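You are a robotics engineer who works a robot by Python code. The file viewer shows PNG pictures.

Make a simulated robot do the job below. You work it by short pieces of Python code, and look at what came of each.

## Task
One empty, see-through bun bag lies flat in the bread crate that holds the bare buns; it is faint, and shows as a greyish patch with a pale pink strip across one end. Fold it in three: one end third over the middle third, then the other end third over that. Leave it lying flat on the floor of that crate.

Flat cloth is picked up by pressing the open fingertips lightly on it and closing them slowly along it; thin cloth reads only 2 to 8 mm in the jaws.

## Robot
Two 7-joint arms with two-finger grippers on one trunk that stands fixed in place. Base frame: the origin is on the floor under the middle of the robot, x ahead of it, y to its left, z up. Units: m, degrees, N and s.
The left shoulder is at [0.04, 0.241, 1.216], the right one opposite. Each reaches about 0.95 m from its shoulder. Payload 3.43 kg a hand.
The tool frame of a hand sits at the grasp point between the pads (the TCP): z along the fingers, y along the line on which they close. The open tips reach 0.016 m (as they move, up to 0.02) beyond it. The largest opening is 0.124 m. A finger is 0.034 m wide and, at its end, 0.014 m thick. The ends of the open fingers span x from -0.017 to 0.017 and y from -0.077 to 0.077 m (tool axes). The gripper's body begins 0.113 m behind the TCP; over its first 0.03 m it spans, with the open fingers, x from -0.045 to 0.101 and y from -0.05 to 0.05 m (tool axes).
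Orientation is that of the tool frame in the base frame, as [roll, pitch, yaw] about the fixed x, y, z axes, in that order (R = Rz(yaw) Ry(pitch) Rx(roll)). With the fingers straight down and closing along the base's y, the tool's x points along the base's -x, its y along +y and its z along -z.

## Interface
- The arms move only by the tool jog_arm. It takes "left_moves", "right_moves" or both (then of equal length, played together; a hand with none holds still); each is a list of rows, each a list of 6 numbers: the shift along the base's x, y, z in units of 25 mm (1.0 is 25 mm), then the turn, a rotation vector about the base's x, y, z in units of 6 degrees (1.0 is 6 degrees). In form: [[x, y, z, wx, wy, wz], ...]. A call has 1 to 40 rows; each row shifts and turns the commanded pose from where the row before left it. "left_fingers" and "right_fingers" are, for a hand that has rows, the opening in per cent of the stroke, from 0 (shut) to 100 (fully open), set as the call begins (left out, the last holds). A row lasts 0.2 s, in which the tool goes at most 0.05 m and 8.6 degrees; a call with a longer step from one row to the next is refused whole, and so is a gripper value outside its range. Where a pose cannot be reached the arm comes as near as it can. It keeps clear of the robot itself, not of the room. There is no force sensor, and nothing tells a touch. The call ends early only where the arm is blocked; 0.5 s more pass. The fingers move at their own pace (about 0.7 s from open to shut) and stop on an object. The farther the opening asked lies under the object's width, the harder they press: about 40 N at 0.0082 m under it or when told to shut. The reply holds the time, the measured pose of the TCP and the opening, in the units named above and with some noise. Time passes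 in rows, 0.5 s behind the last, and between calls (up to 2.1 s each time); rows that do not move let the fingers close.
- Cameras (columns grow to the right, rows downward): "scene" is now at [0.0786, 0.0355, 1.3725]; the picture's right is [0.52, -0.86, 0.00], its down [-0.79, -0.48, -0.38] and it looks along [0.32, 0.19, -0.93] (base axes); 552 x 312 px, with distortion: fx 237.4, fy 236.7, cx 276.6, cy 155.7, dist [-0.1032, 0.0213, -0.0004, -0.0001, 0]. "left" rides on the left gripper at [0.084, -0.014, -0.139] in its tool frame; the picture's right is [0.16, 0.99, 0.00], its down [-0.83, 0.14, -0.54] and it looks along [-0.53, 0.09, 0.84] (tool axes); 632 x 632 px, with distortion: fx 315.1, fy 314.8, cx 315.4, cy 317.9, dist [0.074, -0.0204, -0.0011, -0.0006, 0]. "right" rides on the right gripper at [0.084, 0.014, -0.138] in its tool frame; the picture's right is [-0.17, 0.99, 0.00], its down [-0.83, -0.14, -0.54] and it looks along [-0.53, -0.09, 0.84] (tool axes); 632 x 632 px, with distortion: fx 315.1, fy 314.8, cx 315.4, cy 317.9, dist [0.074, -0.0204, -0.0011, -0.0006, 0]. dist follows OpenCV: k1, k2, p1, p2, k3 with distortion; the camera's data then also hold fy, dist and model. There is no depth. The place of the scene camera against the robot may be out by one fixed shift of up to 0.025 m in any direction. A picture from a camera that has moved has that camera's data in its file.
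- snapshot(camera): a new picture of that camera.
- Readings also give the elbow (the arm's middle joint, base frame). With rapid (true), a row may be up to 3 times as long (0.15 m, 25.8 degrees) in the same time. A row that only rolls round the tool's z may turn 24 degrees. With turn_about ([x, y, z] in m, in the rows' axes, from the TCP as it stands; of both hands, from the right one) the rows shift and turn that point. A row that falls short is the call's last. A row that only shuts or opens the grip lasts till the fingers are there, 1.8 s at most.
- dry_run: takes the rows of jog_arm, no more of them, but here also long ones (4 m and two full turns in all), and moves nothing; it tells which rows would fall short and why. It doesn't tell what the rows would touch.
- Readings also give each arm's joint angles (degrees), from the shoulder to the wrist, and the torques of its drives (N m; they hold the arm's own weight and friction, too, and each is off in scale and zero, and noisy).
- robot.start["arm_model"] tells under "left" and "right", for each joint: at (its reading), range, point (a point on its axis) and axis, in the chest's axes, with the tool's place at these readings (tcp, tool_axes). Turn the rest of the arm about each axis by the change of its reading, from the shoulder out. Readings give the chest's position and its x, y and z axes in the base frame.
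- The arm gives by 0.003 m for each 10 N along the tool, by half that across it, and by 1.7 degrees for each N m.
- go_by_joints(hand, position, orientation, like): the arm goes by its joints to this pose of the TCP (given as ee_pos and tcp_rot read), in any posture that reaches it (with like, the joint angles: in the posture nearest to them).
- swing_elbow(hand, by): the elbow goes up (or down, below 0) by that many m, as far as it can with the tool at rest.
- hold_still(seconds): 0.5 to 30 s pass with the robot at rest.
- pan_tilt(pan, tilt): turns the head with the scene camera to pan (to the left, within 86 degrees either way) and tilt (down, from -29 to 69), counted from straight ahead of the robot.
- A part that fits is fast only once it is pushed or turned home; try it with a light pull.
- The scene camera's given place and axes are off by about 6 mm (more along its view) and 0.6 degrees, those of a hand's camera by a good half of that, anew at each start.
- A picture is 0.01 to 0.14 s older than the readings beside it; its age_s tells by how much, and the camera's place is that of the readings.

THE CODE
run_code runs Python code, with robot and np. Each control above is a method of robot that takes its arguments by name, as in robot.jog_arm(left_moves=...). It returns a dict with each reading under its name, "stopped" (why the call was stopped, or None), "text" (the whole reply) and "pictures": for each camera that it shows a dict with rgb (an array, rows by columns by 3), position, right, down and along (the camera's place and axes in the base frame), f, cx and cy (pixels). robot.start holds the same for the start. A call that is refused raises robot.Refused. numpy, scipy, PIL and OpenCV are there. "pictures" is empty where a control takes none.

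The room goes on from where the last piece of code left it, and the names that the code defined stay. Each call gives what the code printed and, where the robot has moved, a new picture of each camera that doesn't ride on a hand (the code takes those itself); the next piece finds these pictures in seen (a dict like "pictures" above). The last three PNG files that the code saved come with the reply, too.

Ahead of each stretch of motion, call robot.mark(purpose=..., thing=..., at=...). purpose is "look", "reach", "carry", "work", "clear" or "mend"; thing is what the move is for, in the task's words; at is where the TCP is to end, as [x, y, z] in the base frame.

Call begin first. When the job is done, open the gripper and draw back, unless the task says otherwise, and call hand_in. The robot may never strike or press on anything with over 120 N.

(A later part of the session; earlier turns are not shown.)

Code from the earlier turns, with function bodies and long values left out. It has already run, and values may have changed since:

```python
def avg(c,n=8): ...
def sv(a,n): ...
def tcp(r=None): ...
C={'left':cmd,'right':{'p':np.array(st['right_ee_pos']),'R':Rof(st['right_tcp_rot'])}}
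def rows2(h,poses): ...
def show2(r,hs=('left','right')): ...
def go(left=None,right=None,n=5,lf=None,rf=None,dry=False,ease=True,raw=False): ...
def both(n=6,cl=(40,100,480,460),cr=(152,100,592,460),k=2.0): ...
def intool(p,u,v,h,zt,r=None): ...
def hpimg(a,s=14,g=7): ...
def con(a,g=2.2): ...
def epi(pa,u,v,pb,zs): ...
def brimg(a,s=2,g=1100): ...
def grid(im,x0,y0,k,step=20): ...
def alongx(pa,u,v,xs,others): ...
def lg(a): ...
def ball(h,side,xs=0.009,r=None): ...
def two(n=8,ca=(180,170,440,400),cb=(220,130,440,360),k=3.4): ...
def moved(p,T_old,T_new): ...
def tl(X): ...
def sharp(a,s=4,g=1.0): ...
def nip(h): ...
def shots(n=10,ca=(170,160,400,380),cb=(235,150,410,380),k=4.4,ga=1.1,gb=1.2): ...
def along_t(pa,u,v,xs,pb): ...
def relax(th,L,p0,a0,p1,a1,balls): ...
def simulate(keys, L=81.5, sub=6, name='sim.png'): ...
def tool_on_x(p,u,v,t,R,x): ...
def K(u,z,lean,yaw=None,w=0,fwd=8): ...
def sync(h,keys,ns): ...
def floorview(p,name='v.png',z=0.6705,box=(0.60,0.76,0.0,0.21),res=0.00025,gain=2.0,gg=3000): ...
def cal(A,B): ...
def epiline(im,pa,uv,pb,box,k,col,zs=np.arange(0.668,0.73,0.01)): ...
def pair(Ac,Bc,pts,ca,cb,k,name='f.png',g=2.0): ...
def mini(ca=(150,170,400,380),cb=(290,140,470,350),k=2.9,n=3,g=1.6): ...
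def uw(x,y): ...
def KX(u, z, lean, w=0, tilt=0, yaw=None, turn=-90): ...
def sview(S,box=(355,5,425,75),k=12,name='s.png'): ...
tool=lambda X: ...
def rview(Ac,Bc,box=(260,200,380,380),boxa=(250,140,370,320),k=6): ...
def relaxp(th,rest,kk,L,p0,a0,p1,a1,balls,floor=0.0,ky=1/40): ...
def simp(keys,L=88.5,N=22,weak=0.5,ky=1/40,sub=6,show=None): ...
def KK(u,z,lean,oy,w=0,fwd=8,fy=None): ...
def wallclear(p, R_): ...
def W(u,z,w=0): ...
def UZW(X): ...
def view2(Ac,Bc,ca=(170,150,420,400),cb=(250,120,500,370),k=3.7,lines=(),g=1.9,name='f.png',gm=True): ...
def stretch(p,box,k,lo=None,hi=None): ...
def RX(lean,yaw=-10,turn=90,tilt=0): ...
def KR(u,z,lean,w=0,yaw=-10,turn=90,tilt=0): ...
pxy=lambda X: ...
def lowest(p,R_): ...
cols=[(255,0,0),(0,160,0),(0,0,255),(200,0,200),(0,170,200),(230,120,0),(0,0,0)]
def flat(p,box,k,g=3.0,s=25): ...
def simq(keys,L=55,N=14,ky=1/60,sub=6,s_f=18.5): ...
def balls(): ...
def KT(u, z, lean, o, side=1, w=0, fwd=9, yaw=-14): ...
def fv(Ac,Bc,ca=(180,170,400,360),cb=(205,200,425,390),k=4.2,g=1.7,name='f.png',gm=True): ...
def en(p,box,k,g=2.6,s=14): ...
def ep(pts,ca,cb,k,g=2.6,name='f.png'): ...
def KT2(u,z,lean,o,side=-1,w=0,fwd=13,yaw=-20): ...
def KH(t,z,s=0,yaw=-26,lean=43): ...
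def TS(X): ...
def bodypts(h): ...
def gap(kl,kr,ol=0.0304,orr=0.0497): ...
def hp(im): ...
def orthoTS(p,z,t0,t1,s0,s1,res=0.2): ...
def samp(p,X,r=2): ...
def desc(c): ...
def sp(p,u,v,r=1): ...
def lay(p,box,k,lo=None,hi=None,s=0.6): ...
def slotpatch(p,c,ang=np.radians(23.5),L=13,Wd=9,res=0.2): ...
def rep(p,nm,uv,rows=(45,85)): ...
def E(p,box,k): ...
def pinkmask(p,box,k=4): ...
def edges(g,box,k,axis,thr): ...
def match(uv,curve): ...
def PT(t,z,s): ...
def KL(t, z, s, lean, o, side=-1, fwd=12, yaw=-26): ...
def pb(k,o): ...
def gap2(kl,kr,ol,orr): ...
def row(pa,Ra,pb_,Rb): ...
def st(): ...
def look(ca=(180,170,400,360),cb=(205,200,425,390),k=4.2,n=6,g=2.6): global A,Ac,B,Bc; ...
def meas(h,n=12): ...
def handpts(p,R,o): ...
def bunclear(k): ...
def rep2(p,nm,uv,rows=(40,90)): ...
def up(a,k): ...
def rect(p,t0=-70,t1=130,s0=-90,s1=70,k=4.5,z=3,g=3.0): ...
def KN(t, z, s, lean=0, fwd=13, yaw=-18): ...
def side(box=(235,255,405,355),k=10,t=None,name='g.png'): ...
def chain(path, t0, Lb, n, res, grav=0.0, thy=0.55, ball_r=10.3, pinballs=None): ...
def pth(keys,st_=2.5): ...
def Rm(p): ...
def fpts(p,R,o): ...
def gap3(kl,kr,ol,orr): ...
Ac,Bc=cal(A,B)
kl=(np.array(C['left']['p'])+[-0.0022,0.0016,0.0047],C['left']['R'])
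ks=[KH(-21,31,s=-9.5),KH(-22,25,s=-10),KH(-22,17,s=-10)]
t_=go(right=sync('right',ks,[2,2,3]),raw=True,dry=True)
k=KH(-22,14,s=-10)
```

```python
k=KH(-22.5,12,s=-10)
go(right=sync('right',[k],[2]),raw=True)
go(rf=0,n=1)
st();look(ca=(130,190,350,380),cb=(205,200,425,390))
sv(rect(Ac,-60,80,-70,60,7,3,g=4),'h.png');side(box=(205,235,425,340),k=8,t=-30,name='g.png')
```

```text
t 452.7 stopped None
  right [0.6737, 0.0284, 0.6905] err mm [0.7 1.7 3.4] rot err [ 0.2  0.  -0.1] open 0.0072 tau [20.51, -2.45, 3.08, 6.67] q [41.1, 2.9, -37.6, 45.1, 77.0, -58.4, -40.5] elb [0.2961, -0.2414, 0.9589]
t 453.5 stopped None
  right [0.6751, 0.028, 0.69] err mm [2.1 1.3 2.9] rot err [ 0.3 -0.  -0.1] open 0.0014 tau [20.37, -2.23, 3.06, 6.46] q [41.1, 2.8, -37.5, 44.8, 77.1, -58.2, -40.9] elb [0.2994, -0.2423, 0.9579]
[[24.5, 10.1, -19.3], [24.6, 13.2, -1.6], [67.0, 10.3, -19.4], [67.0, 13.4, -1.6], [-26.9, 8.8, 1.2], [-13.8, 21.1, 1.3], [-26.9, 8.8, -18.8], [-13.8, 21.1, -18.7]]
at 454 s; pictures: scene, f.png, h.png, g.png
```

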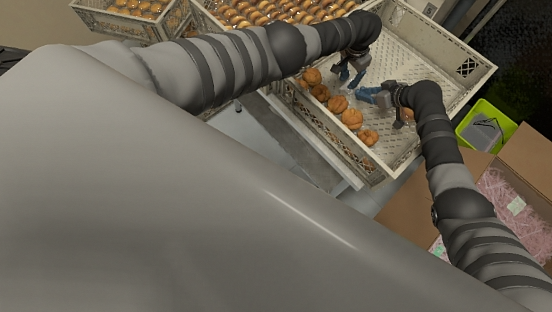

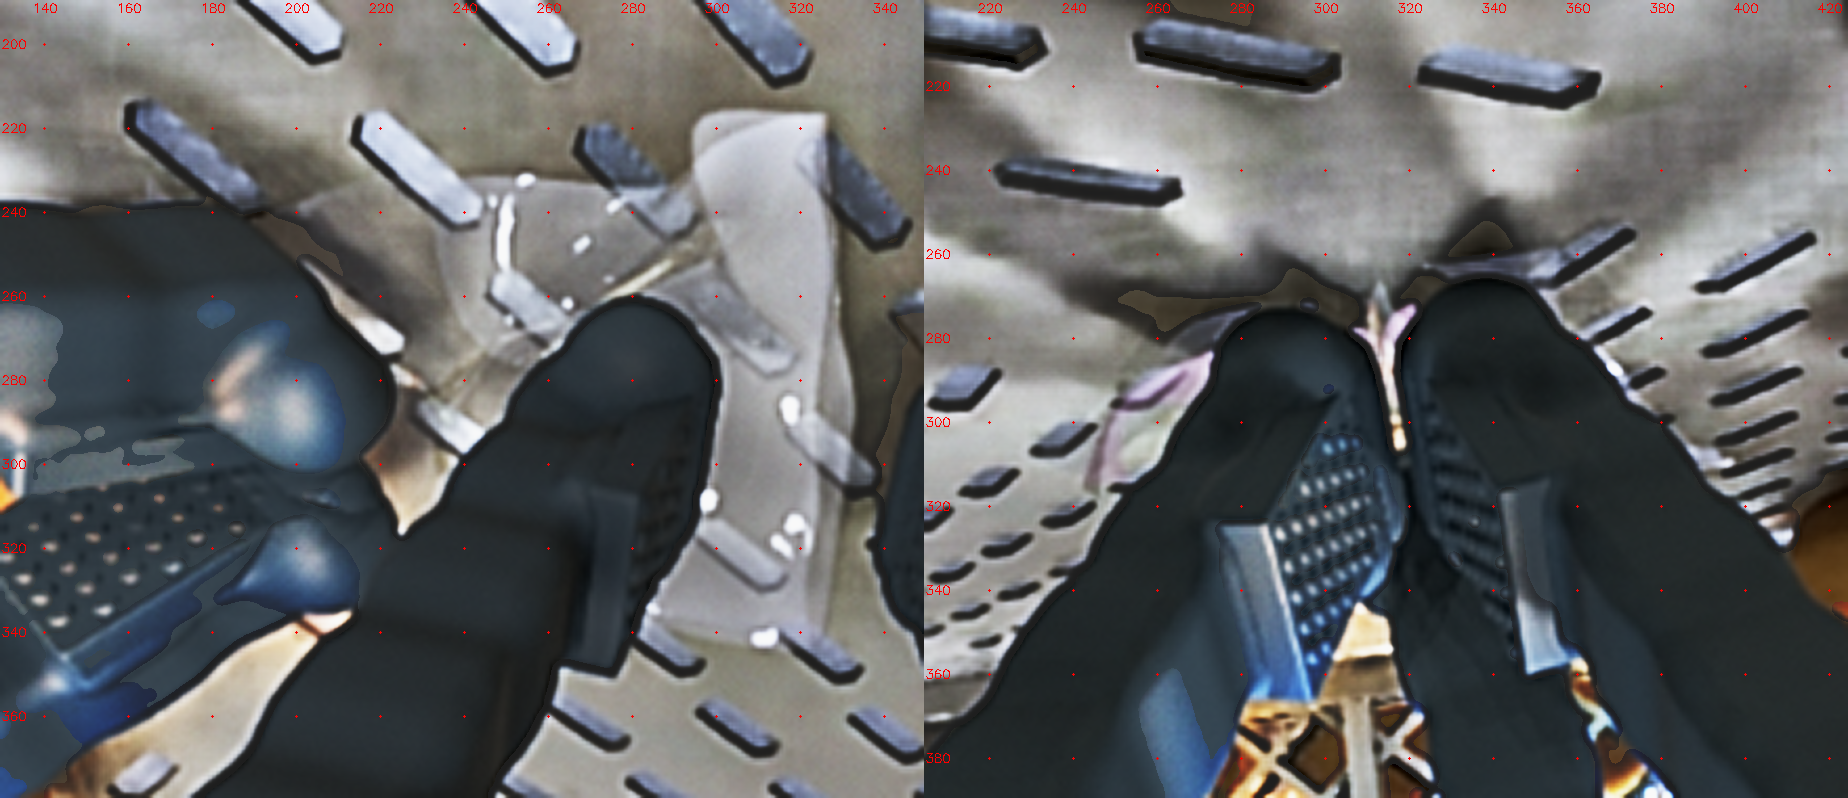

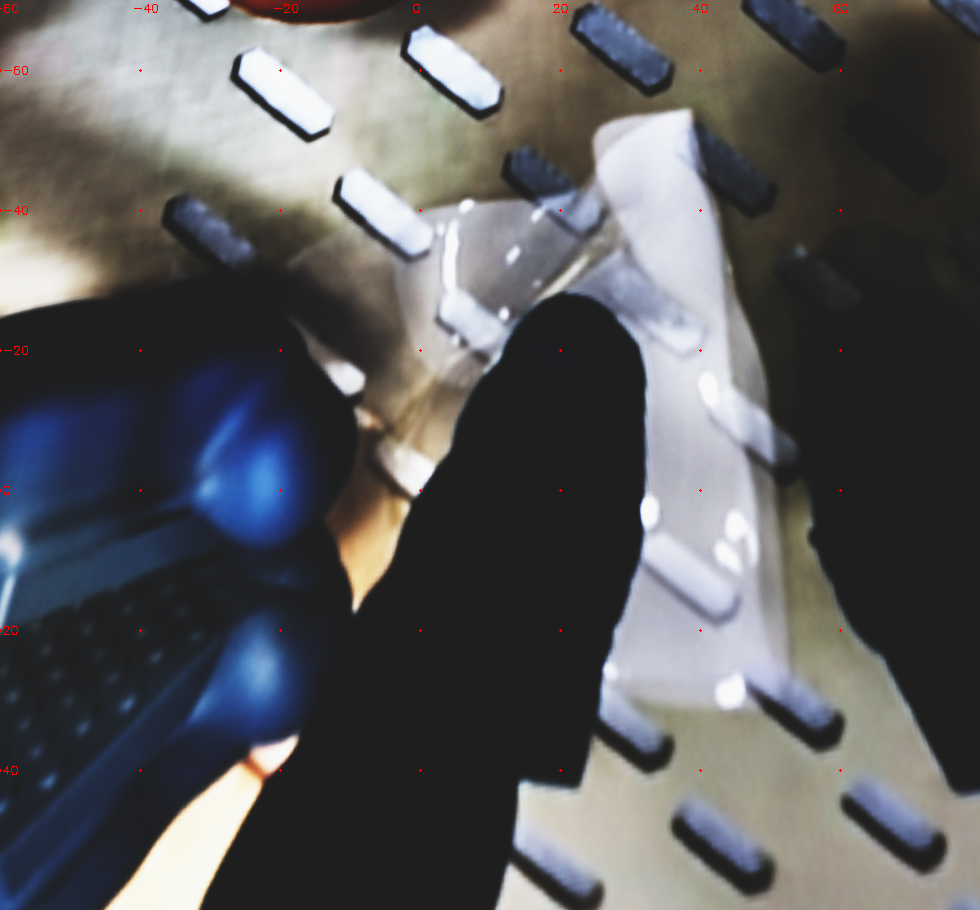

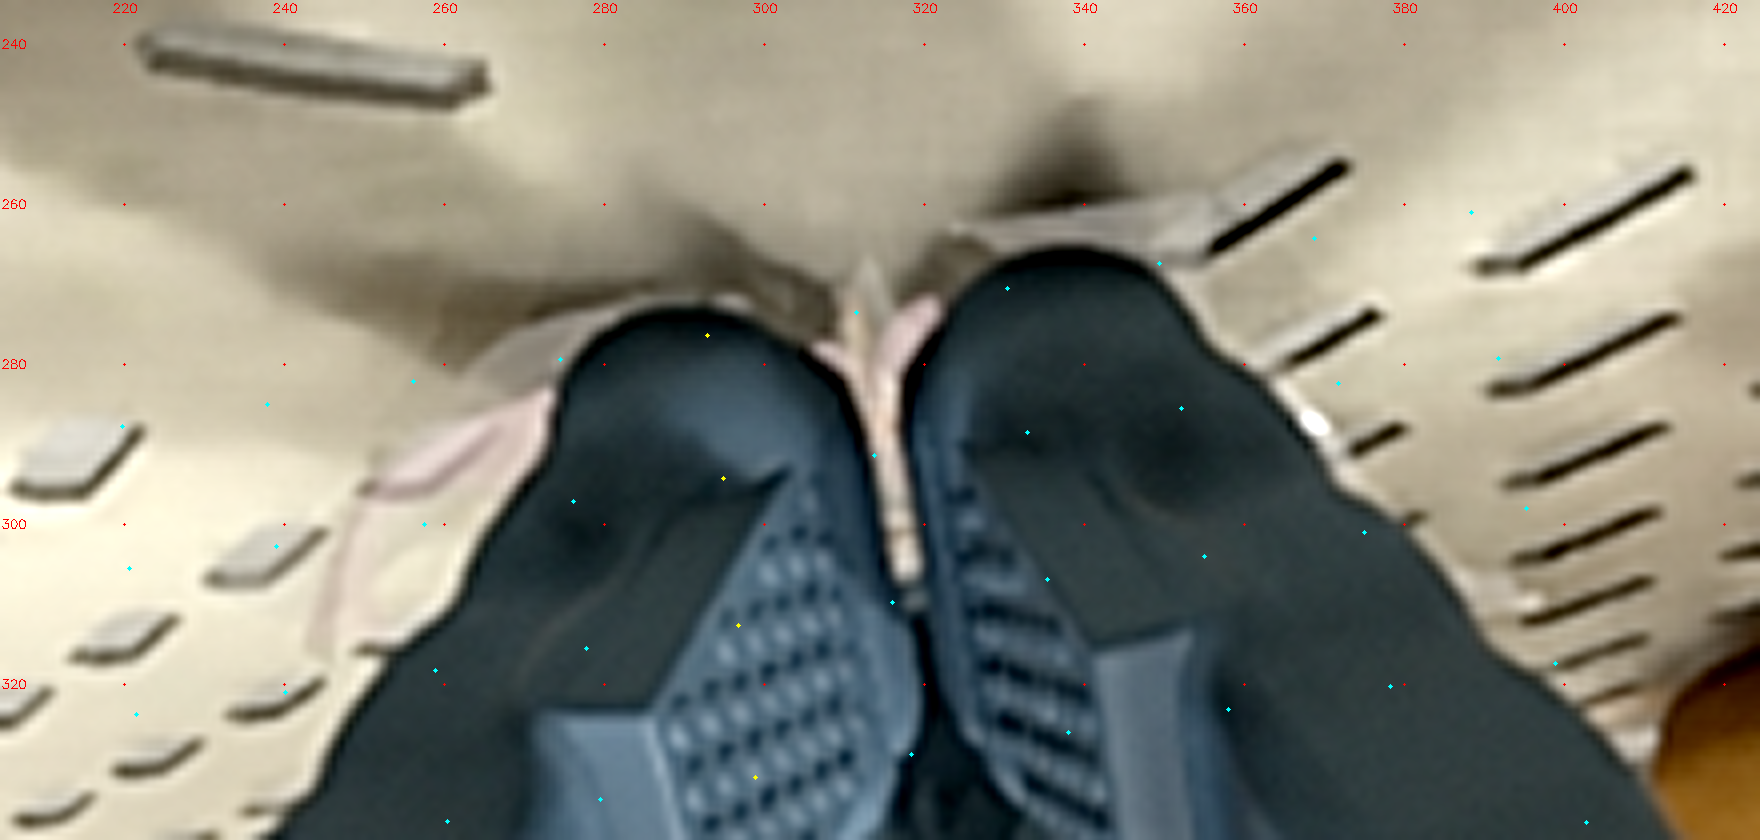

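```python
ks=[KH(-19,19,s=-10),KH(-15,25,s=-10),KH(-10,30,s=-10)]
for k in ks: print(pb(k,2),gap3(kl,k,24,2),bunclear(k))
t_=go(right=sync('right',ks,[2,2,2]),raw=True,dry=True)
if 'every row' in t_:
    robot.mark(purpose="work",thing="bun bag, pink end third",at=ks[-1][0].round(3).tolist())
    go(right=sync('right',ks,[2,2,2]),raw=True);st();look(ca=(130,190,350,380),cb=(205,190,425,380))
    sv(rect(Ac,-60,80,-70,60,7,3,g=4),'h.png');side(box=(205,215,425,340),k=8,t=-15,name='g.png')
```

```text
[[-25.6, 12.9, 0.3], [-12.4, 25.1, 0.3], [-25.6, 12.9, -20.3], [-12.4, 25.1, -20.3]] (17.5, 57.6) [42, 34]
[[-21.6, 18.9, 0.3], [-8.4, 31.1, 0.3], [-21.6, 18.9, -20.3], [-8.4, 31.1, -20.3]] (13.6, 53.7) [46, 37]
[[-16.6, 23.9, 0.3], [-3.4, 36.1, 0.3], [-16.6, 23.9, -20.3], [-3.4, 36.1, -20.3]] (8.6, 48.6) [48, 40]
every row is in reach
t 455.3 stopped None
  right [0.6789, 0.0394, 0.7065] err mm [0.4 1.5 1.4] rot err [ 0.2  0.  -0.1] open 0.0014 tau [22.31, -3.47, 3.84, 7.86] q [42.1, 2.4, -38.1, 46.4, 76.0, -59.6, -37.4] elb [0.3053, -0.2367, 0.9591]
[[24.8, 10.1, -19.2], [24.8, 13.2, -1.4], [67.3, 10.3, -19.2], [67.3, 13.4, -1.4], [-15.0, 25.3, -0.4], [-1.9, 37.6, -0.3], [-15.0, 25.3, -20.3], [-1.9, 37.6, -20.4]]
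at 456 s; pictures: scene, f.png, h.png, g.png
```

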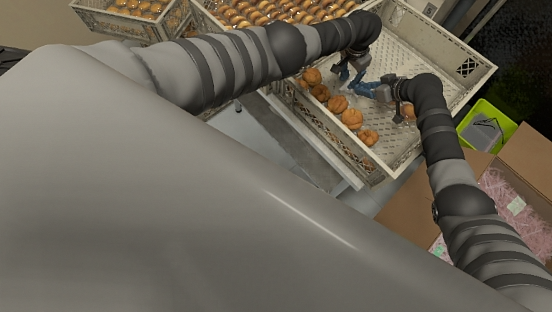

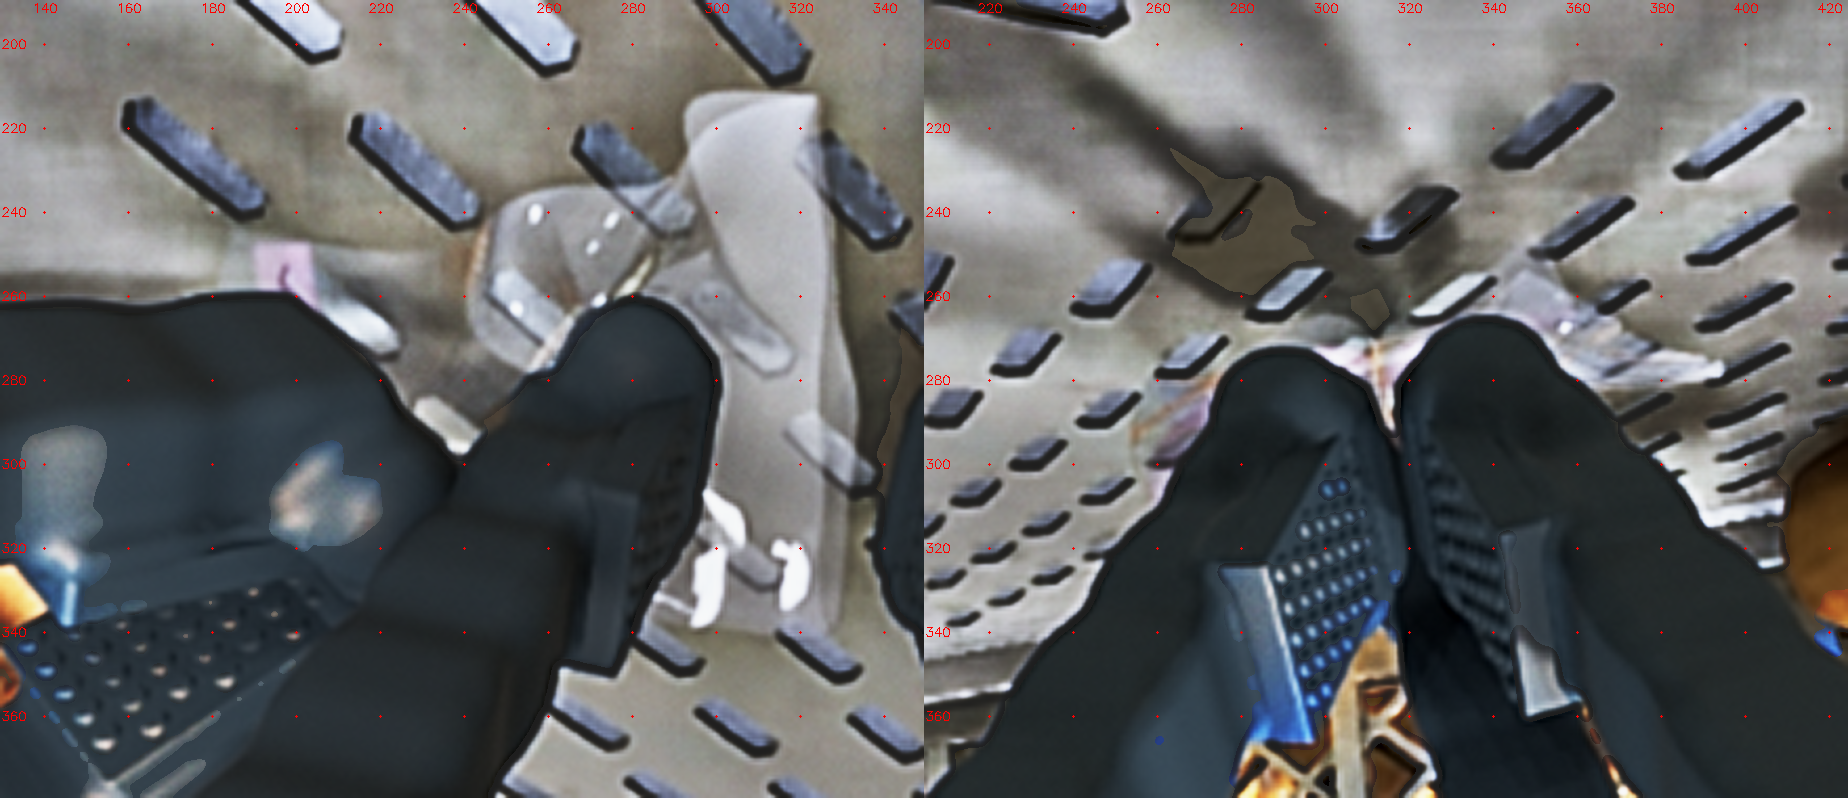

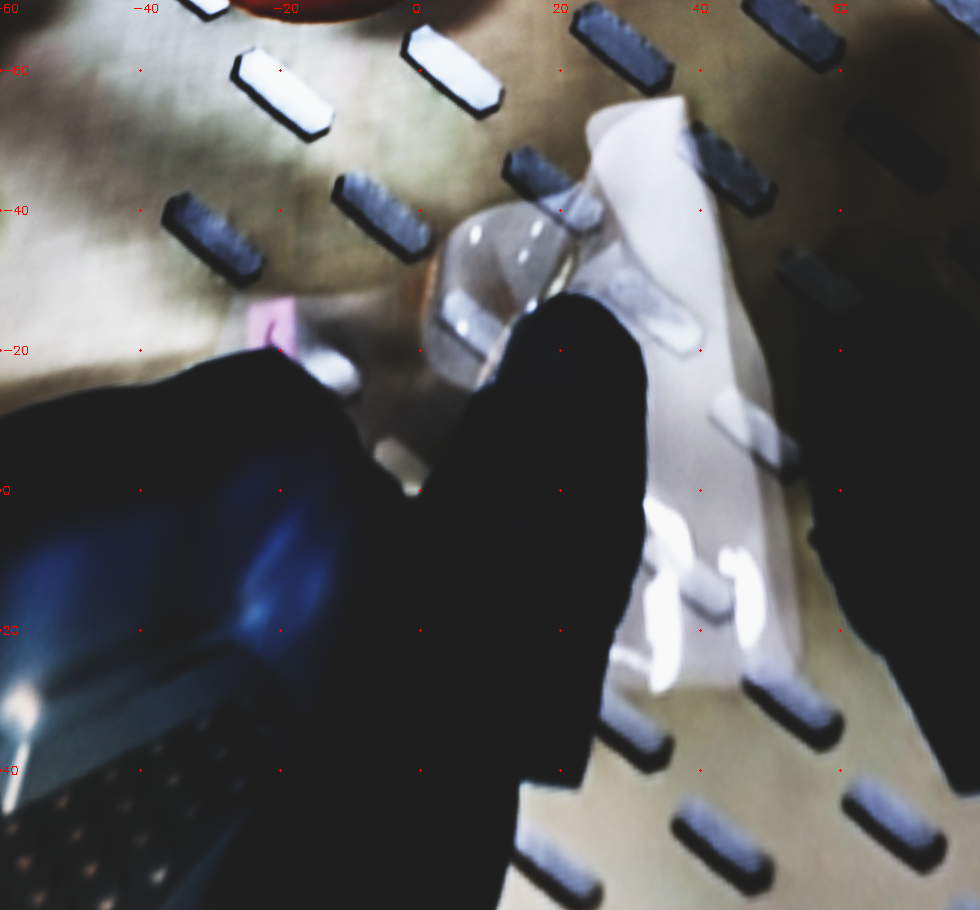

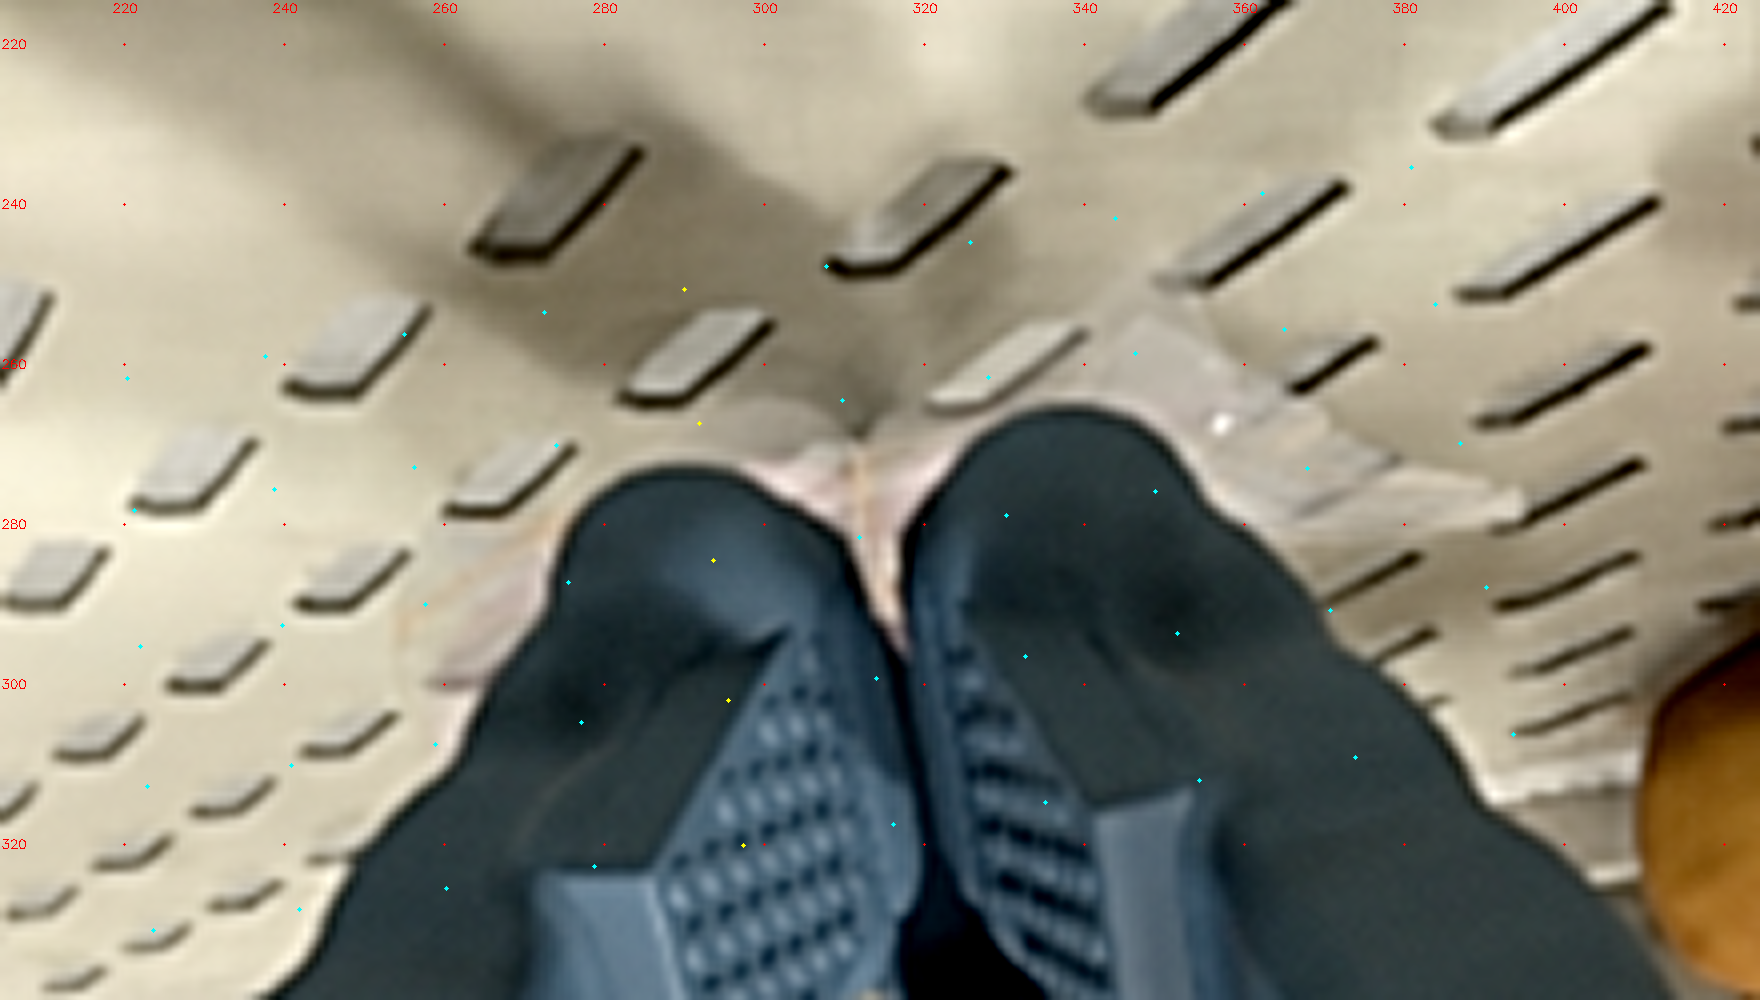

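```python
for a in [(47,6,3,24,15),(47,6,0,24,15),(49,6,0,16,15),(62,0,3,24,13),(64,0,3,10,13),(64,0,0,10,13),(66,0,2,4,13),(33,-52,0,40,0)]:
    k=KL(a[0],10,a[1],a[2],a[3],fwd=a[4])
    print(a,wallclear(*k),[gap3(k,KH(t,z,s=-10),a[3],2) for t,z in((11,38),(16,38),(22,36),(31,30),(35,22))])
go(right=sync('right',[KH(0,35,s=-10),KH(10,37,s=-10),KH(21,35,s=-10),KH(30,29,s=-10),KH(34,20,s=-10),KH(34,14,s=-10)],[2,2,2,2,2,2]),raw=True,dry=True)
```

```text
(47, 6, 3, 24, 15) (24, 262) [(8.6, 42.4), (3.9, 37.4), (0.5, 31.6), (0.2, 23.2), (0.2, 19.5)]
(47, 6, 0, 24, 15) (18, 270) [(10.1, 48.2), (5.2, 44.8), (0.8, 39.3), (0.4, 30.4), (0.2, 26.3)]
(49, 6, 0, 16, 15) (20, 268) [(12.1, 46.9), (7.1, 43.3), (1.7, 37.3), (0.3, 28.4), (0.2, 24.3)]
(62, 0, 3, 24, 13) (9, 277) [(23.4, 54.6), (18.4, 51.0), (12.4, 46.5), (4.1, 37.8), (1.0, 34.5)]
(64, 0, 3, 10, 13) (14, 272) [(25.4, 50.7), (20.4, 47.1), (14.4, 41.5), (6.0, 32.8), (2.6, 29.6)]
(64, 0, 0, 10, 13) (8, 280) [(27.0, 56.7), (22.0, 53.1), (16.0, 49.2), (7.1, 40.3), (3.1, 36.3)]
(66, 0, 2, 4, 13) (13, 274) [(27.9, 52.0), (22.9, 48.3), (17.0, 43.1), (8.3, 34.4), (4.6, 30.8)]
(33, -52, 0, 40, 0) (23, 265) [(7.6, 44.3), (5.6, 39.3), (4.2, 33.6), (4.1, 24.6), (4.1, 20.6)]
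every row is in reach
at 458 s; pictures: scene
```

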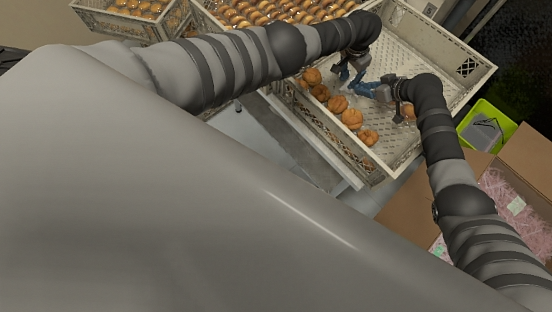

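```python
ks=[KL(25,17,-8,0,24,fwd=10),KL(36,24,-1,1,24,fwd=13),KL(45,18,7,1,24,fwd=16),KL(46,5.5,7,1,24,fwd=17)]
for k in ks: print(pb(k,24),gap3(k,KH(-8.4,31.4,s=-10),24,2),wallclear(*k))
t_=go(left=sync('left',ks,[2,2,2,3]),raw=True,dry=True)
if 'every row' in t_:
    robot.mark(purpose="work",thing="bun bag, plain end third (hold down)",at=ks[-1][0].round(3).tolist())
    go(left=sync('left',ks,[2,2,2,3]),raw=True);st();look(ca=(110,150,330,340),cb=(205,190,425,380))
    sv(rect(Ac,-60,80,-70,60,7,3,g=4),'h.png');side(box=(205,215,425,340),k=8,t=-15,name='g.png')
```

```text
[[25.0, 17.0, -16.9], [25.0, 20.1, 0.8], [67.6, 17.0, -16.8], [67.5, 20.1, 0.9]] (7.6, 47.8) (40, 248)
[[36.0, 24.0, -9.8], [36.0, 28.0, 7.8], [78.6, 24.7, -9.8], [78.5, 28.8, 7.7]] (18.2, 56.4) (31, 257)
[[45.0, 18.0, -1.6], [44.9, 23.0, 15.7], [87.7, 18.7, -1.7], [87.6, 23.7, 15.6]] (27.2, 65.4) (22, 265)
[[46.1, 5.5, -1.6], [45.9, 10.8, 15.6], [88.6, 6.2, -1.6], [88.6, 11.5, 15.6]] (27.9, 60.7) (21, 267)
every row is in reach
t 462.1 stopped None
  left [0.7243, 0.1082, 0.6915] err mm [-3.7  1.8  5.9] rot err [0.5 0.2 0.3] open 0.0239 tau [23.83, 0.0, 4.21, 6.23] q [55.7, 0.6, -46.4, 27.8, 58.3, -70.2, 12.9] elb [0.3534, 0.2245, 1.0262]
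[[46.1, 11.3, -5.6], [46.1, 16.5, 11.7], [88.6, 12.3, -5.9], [88.6, 17.4, 11.4], [-14.8, 25.4, -0.3], [-1.7, 37.7, -0.4], [-14.9, 25.4, -20.4], [-1.7, 37.7, -20.3]]
at 462 s; pictures: scene, f.png, h.png, g.png
```

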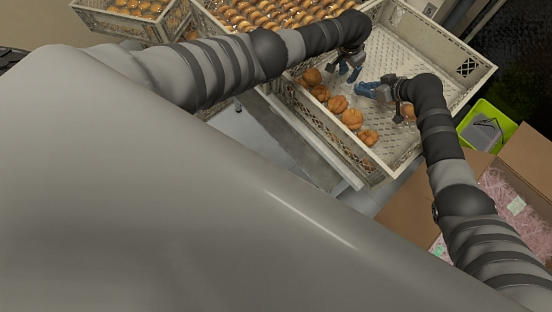

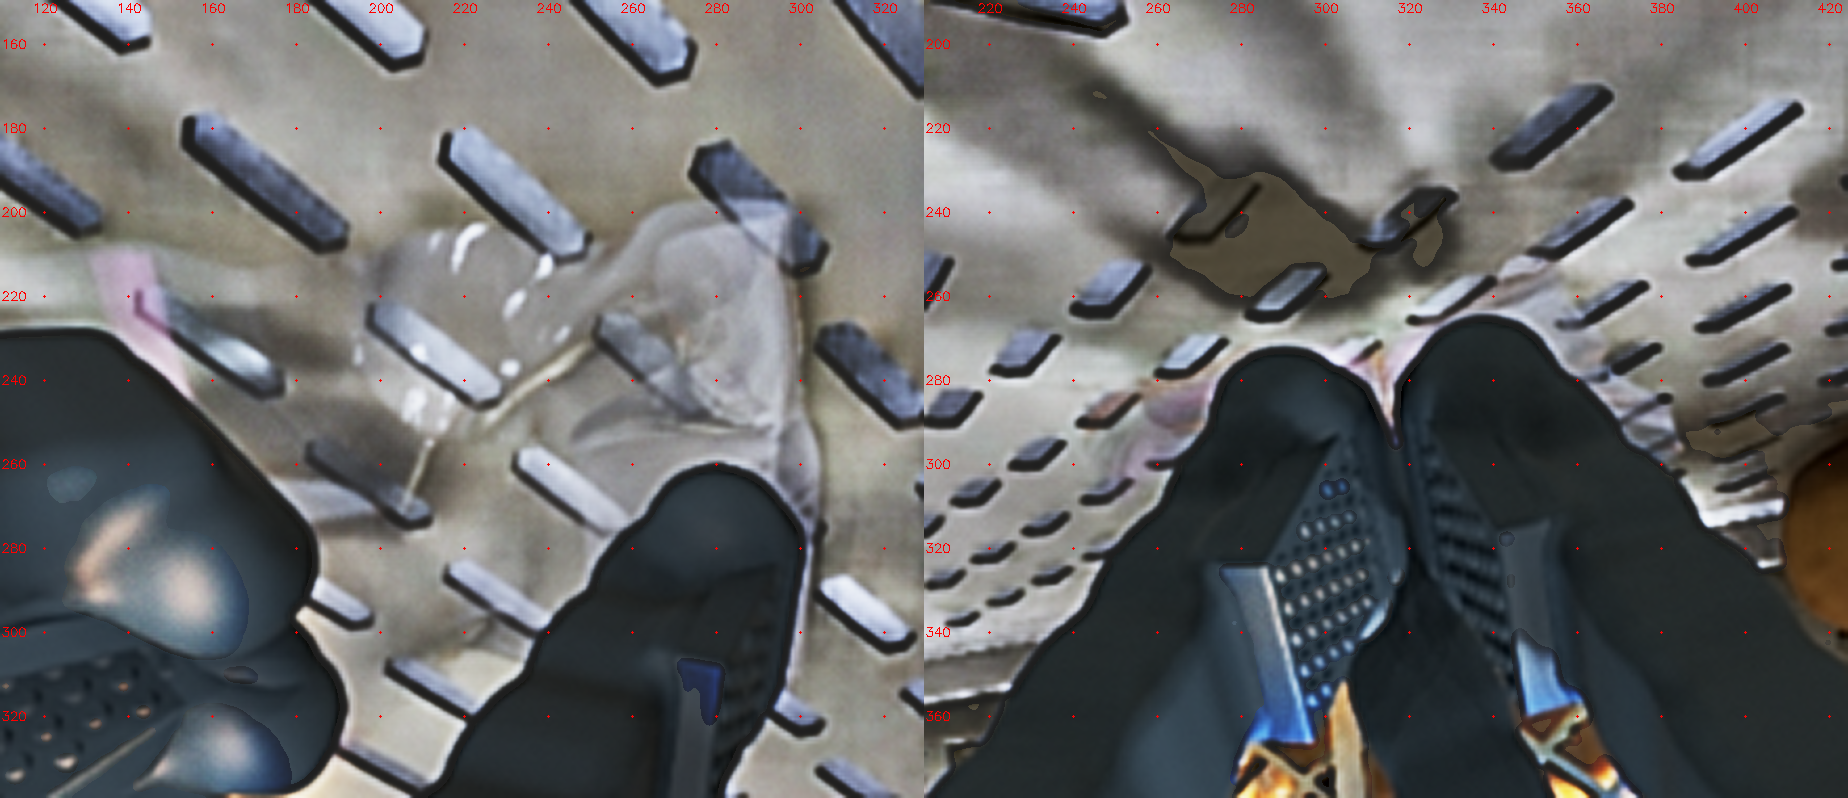

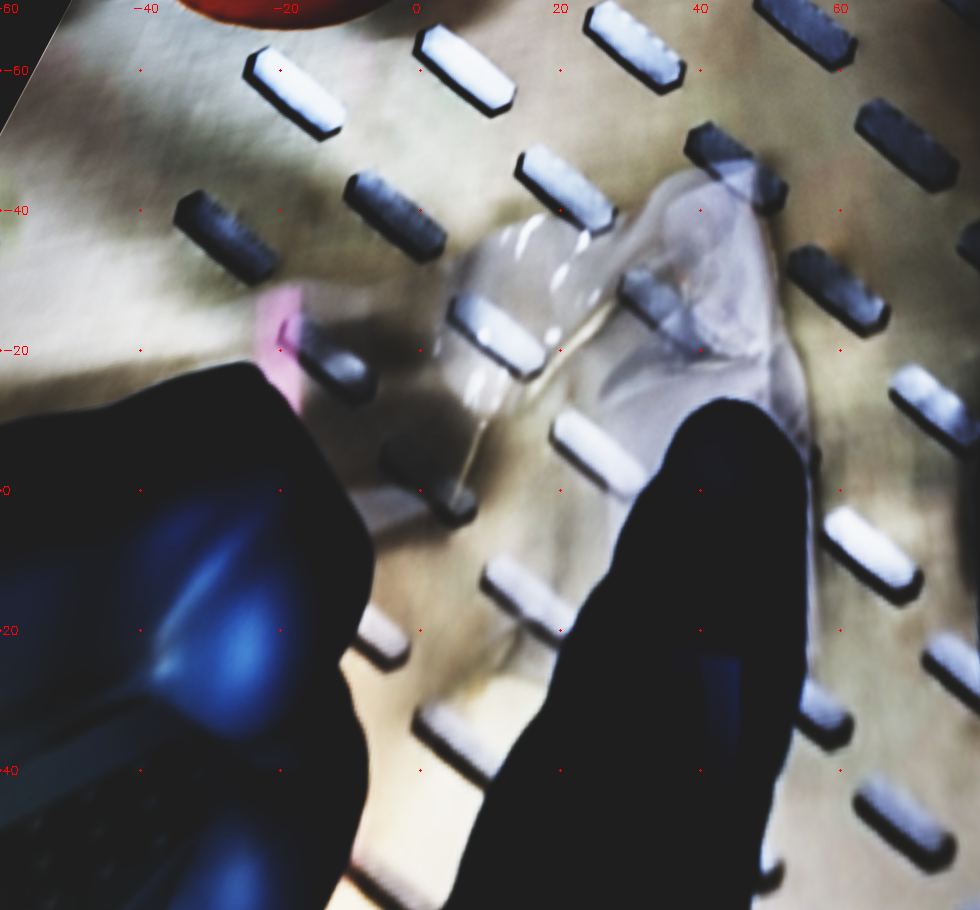

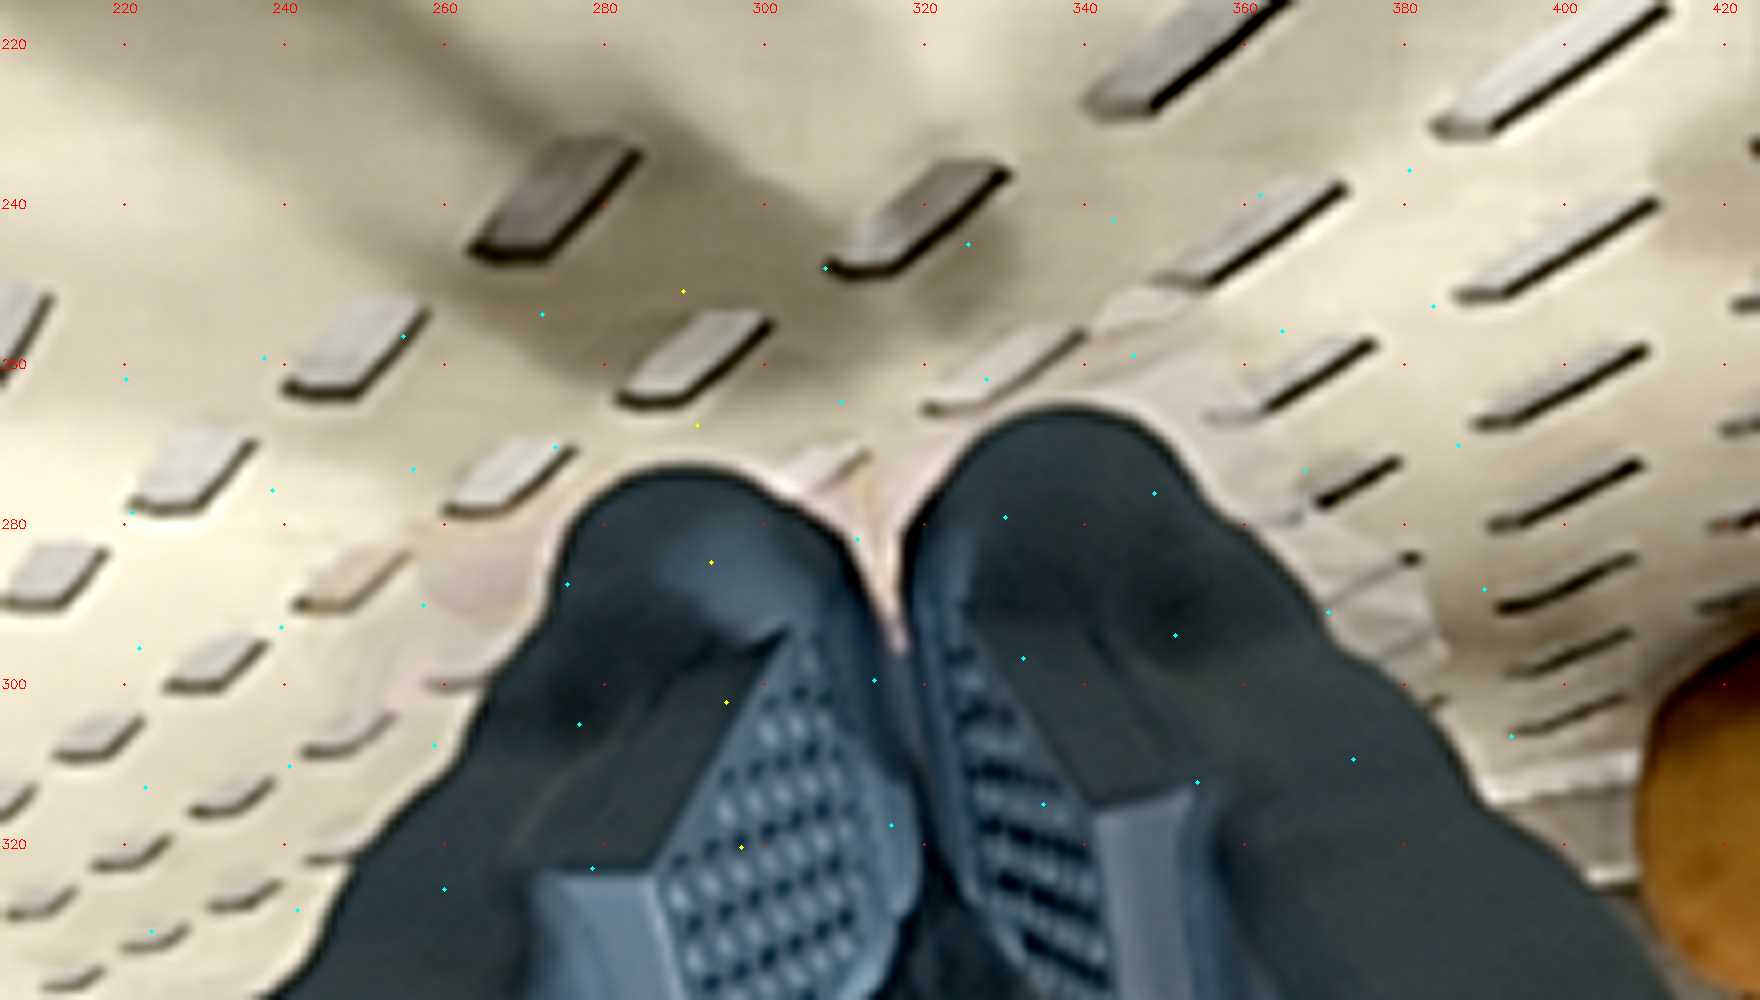

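```python
A=avg('left',12);B=avg('right',12);Ac,Bc=cal(A,B)
ep([(296,199),(268,199),(225,197),(196,213),(139,209),(131,210)],(110,170,330,330),(300,230,410,320),5,name='f.png')
a=en(Bc,(225,230,405,330),9,4);sv(a,'g.png')
print(cols)
```

```text
[(255, 0, 0), (0, 160, 0), (0, 0, 255), (200, 0, 200), (0, 170, 200), (230, 120, 0), (0, 0, 0)]
at 465 s; pictures: f.png, g.png
```

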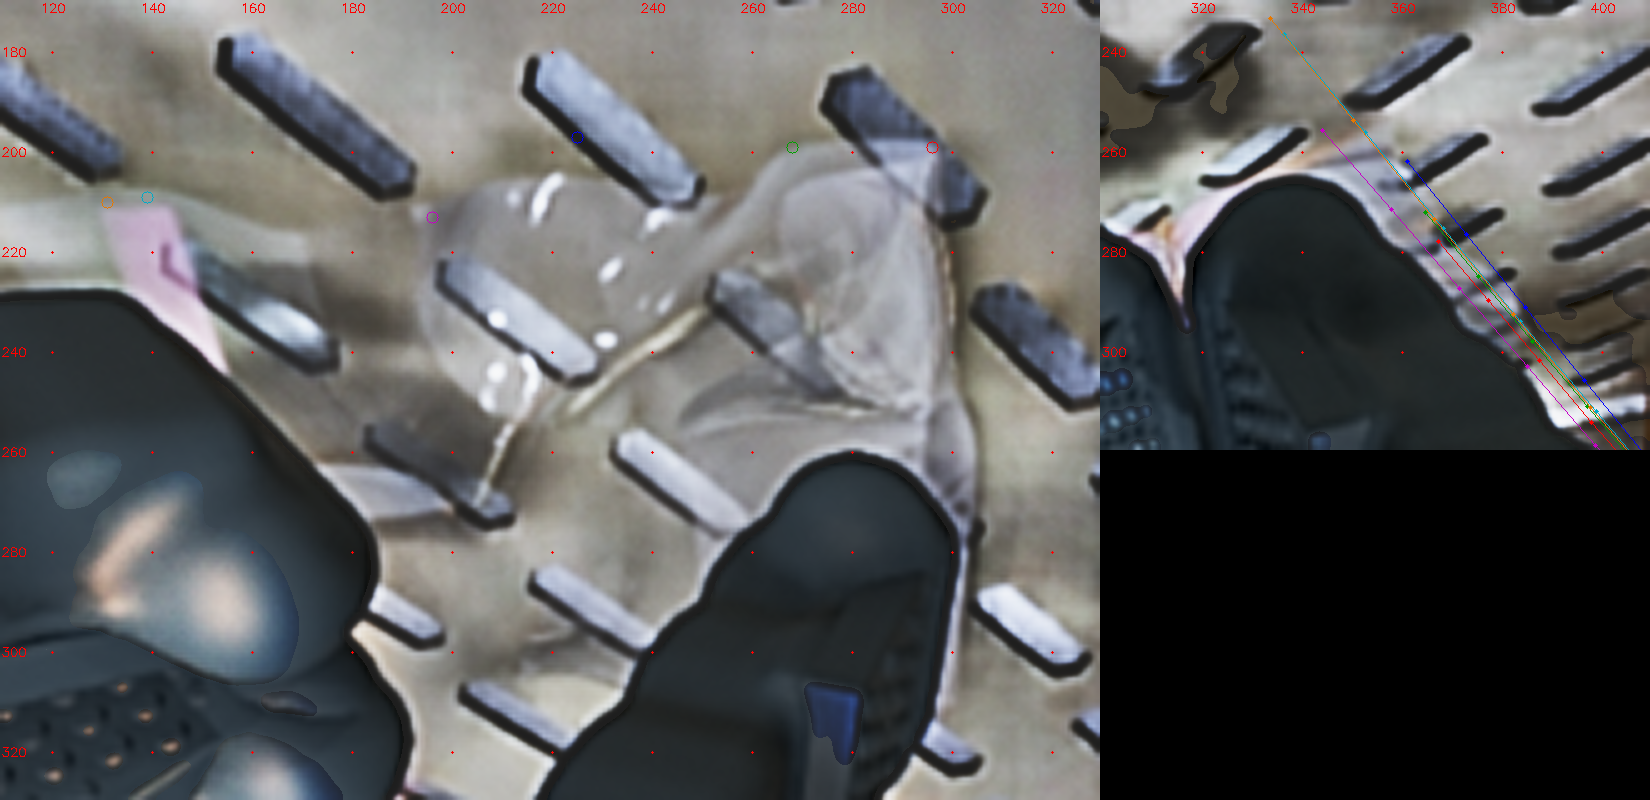

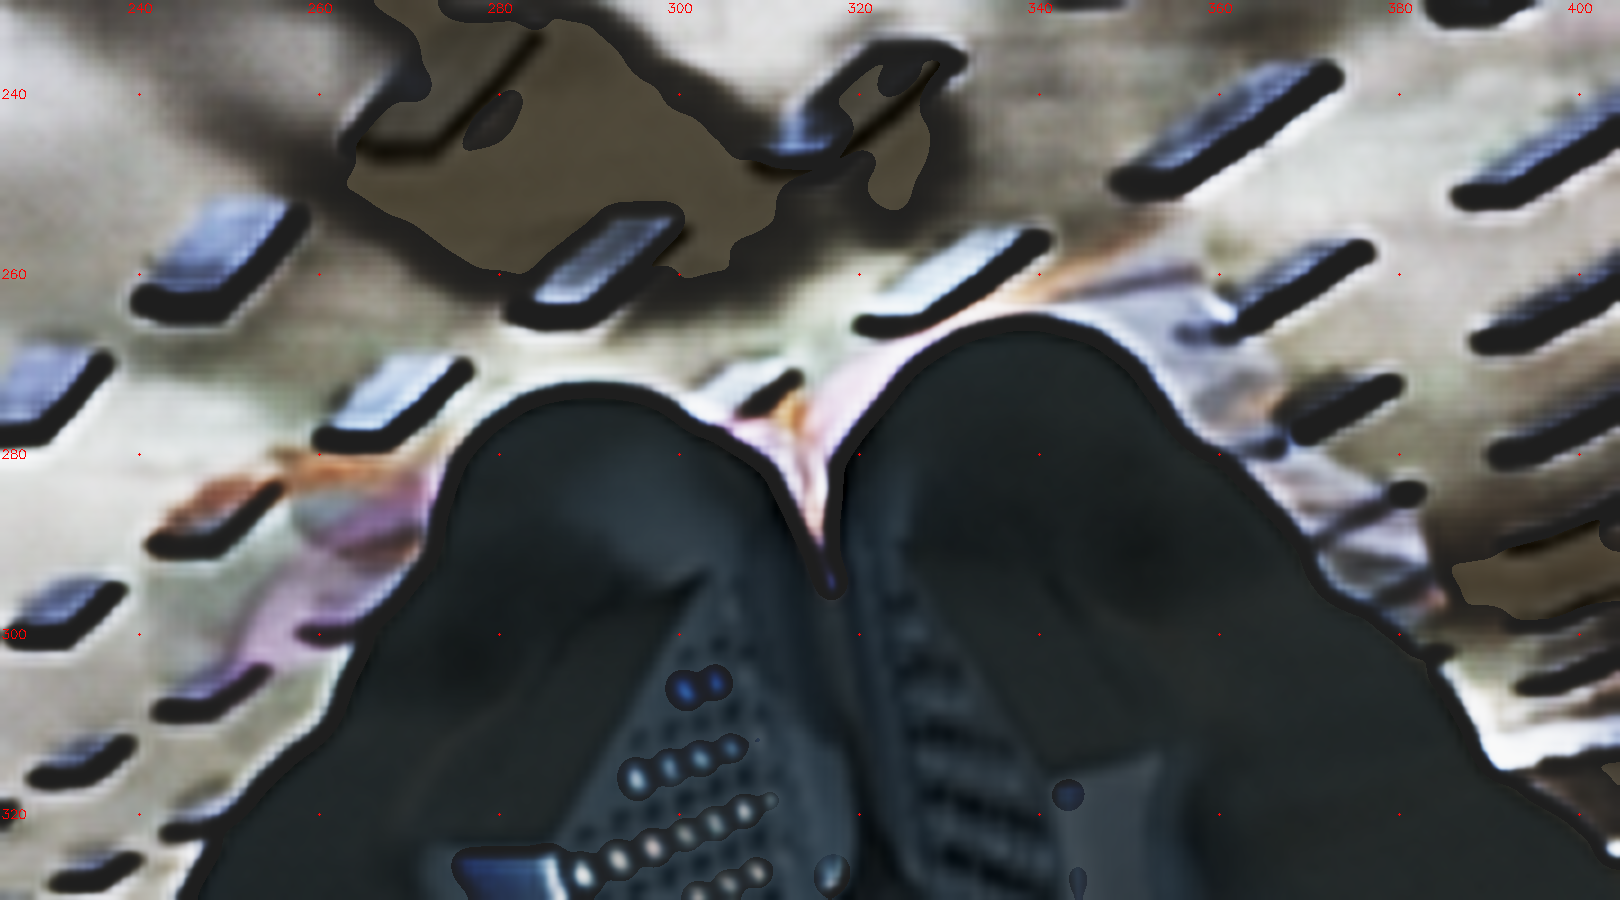

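```python
kl=(np.array(C['left']['p'])+[-0.0037,0.0018,0.0059],C['left']['R'])
ks=[KH(-1,33,s=-10),KH(11,34,s=-10)]
for k in ks+[KH(15,33,s=-10),KH(18,25,s=-10),KH(20,15,s=-10)]: print(pb(k,2),gap3(kl,k,24,2),bunclear(k))
robot.mark(purpose="work",thing="bun bag, pink end third",at=ks[-1][0].round(3).tolist())
go(right=sync('right',ks,[3,3]),raw=True);st();look(ca=(110,150,330,340),cb=(205,190,425,380))
sv(rect(Ac,-60,80,-70,60,7,3,g=4),'h.png');side(box=(205,215,425,340),k=8,t=5,name='g.png')
```

```text
[[-7.6, 26.9, 0.3], [5.6, 39.1, 0.3], [-7.6, 26.9, -20.3], [5.6, 39.1, -20.3]] (20.6, 58.7) [49, 43]
[[4.5, 27.9, 0.3], [17.6, 40.1, 0.4], [4.4, 27.9, -20.3], [17.6, 40.1, -20.3]] (8.6, 46.8) [47, 47]
[[8.4, 26.9, 0.3], [21.5, 39.1, 0.3], [8.5, 26.9, -20.3], [21.5, 39.1, -20.3]] (4.7, 42.7) [46, 48]
[[11.4, 18.9, 0.3], [24.6, 31.1, 0.3], [11.4, 18.9, -20.3], [24.6, 31.1, -20.3]] (1.8, 39.8) [38, 45]
[[13.5, 8.9, 0.3], [26.5, 21.1, 0.3], [13.4, 8.9, -20.3], [26.6, 21.1, -20.3]] (0.9, 38.0) [28, 42]
t 467.0 stopped None
  right [0.6869, 0.0571, 0.7102] err mm [-0.8  0.3  1.1] rot err [0.2 0.1 0.1] open 0.0014 tau [23.07, -3.68, 3.25, 7.54] q [44.8, -0.8, -38.0, 40.7, 75.9, -58.1, -39.2] elb [0.3155, -0.2178, 0.9708]
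[[46.2, 11.4, -5.5], [46.1, 16.5, 11.8], [88.7, 12.2, -5.6], [88.5, 17.4, 11.6], [4.4, 29.0, -0.9], [17.6, 41.3, -1.0], [4.3, 29.0, -21.0], [17.5, 41.3, -20.9]]
at 467 s; pictures: scene, f.png, h.png, g.png
```

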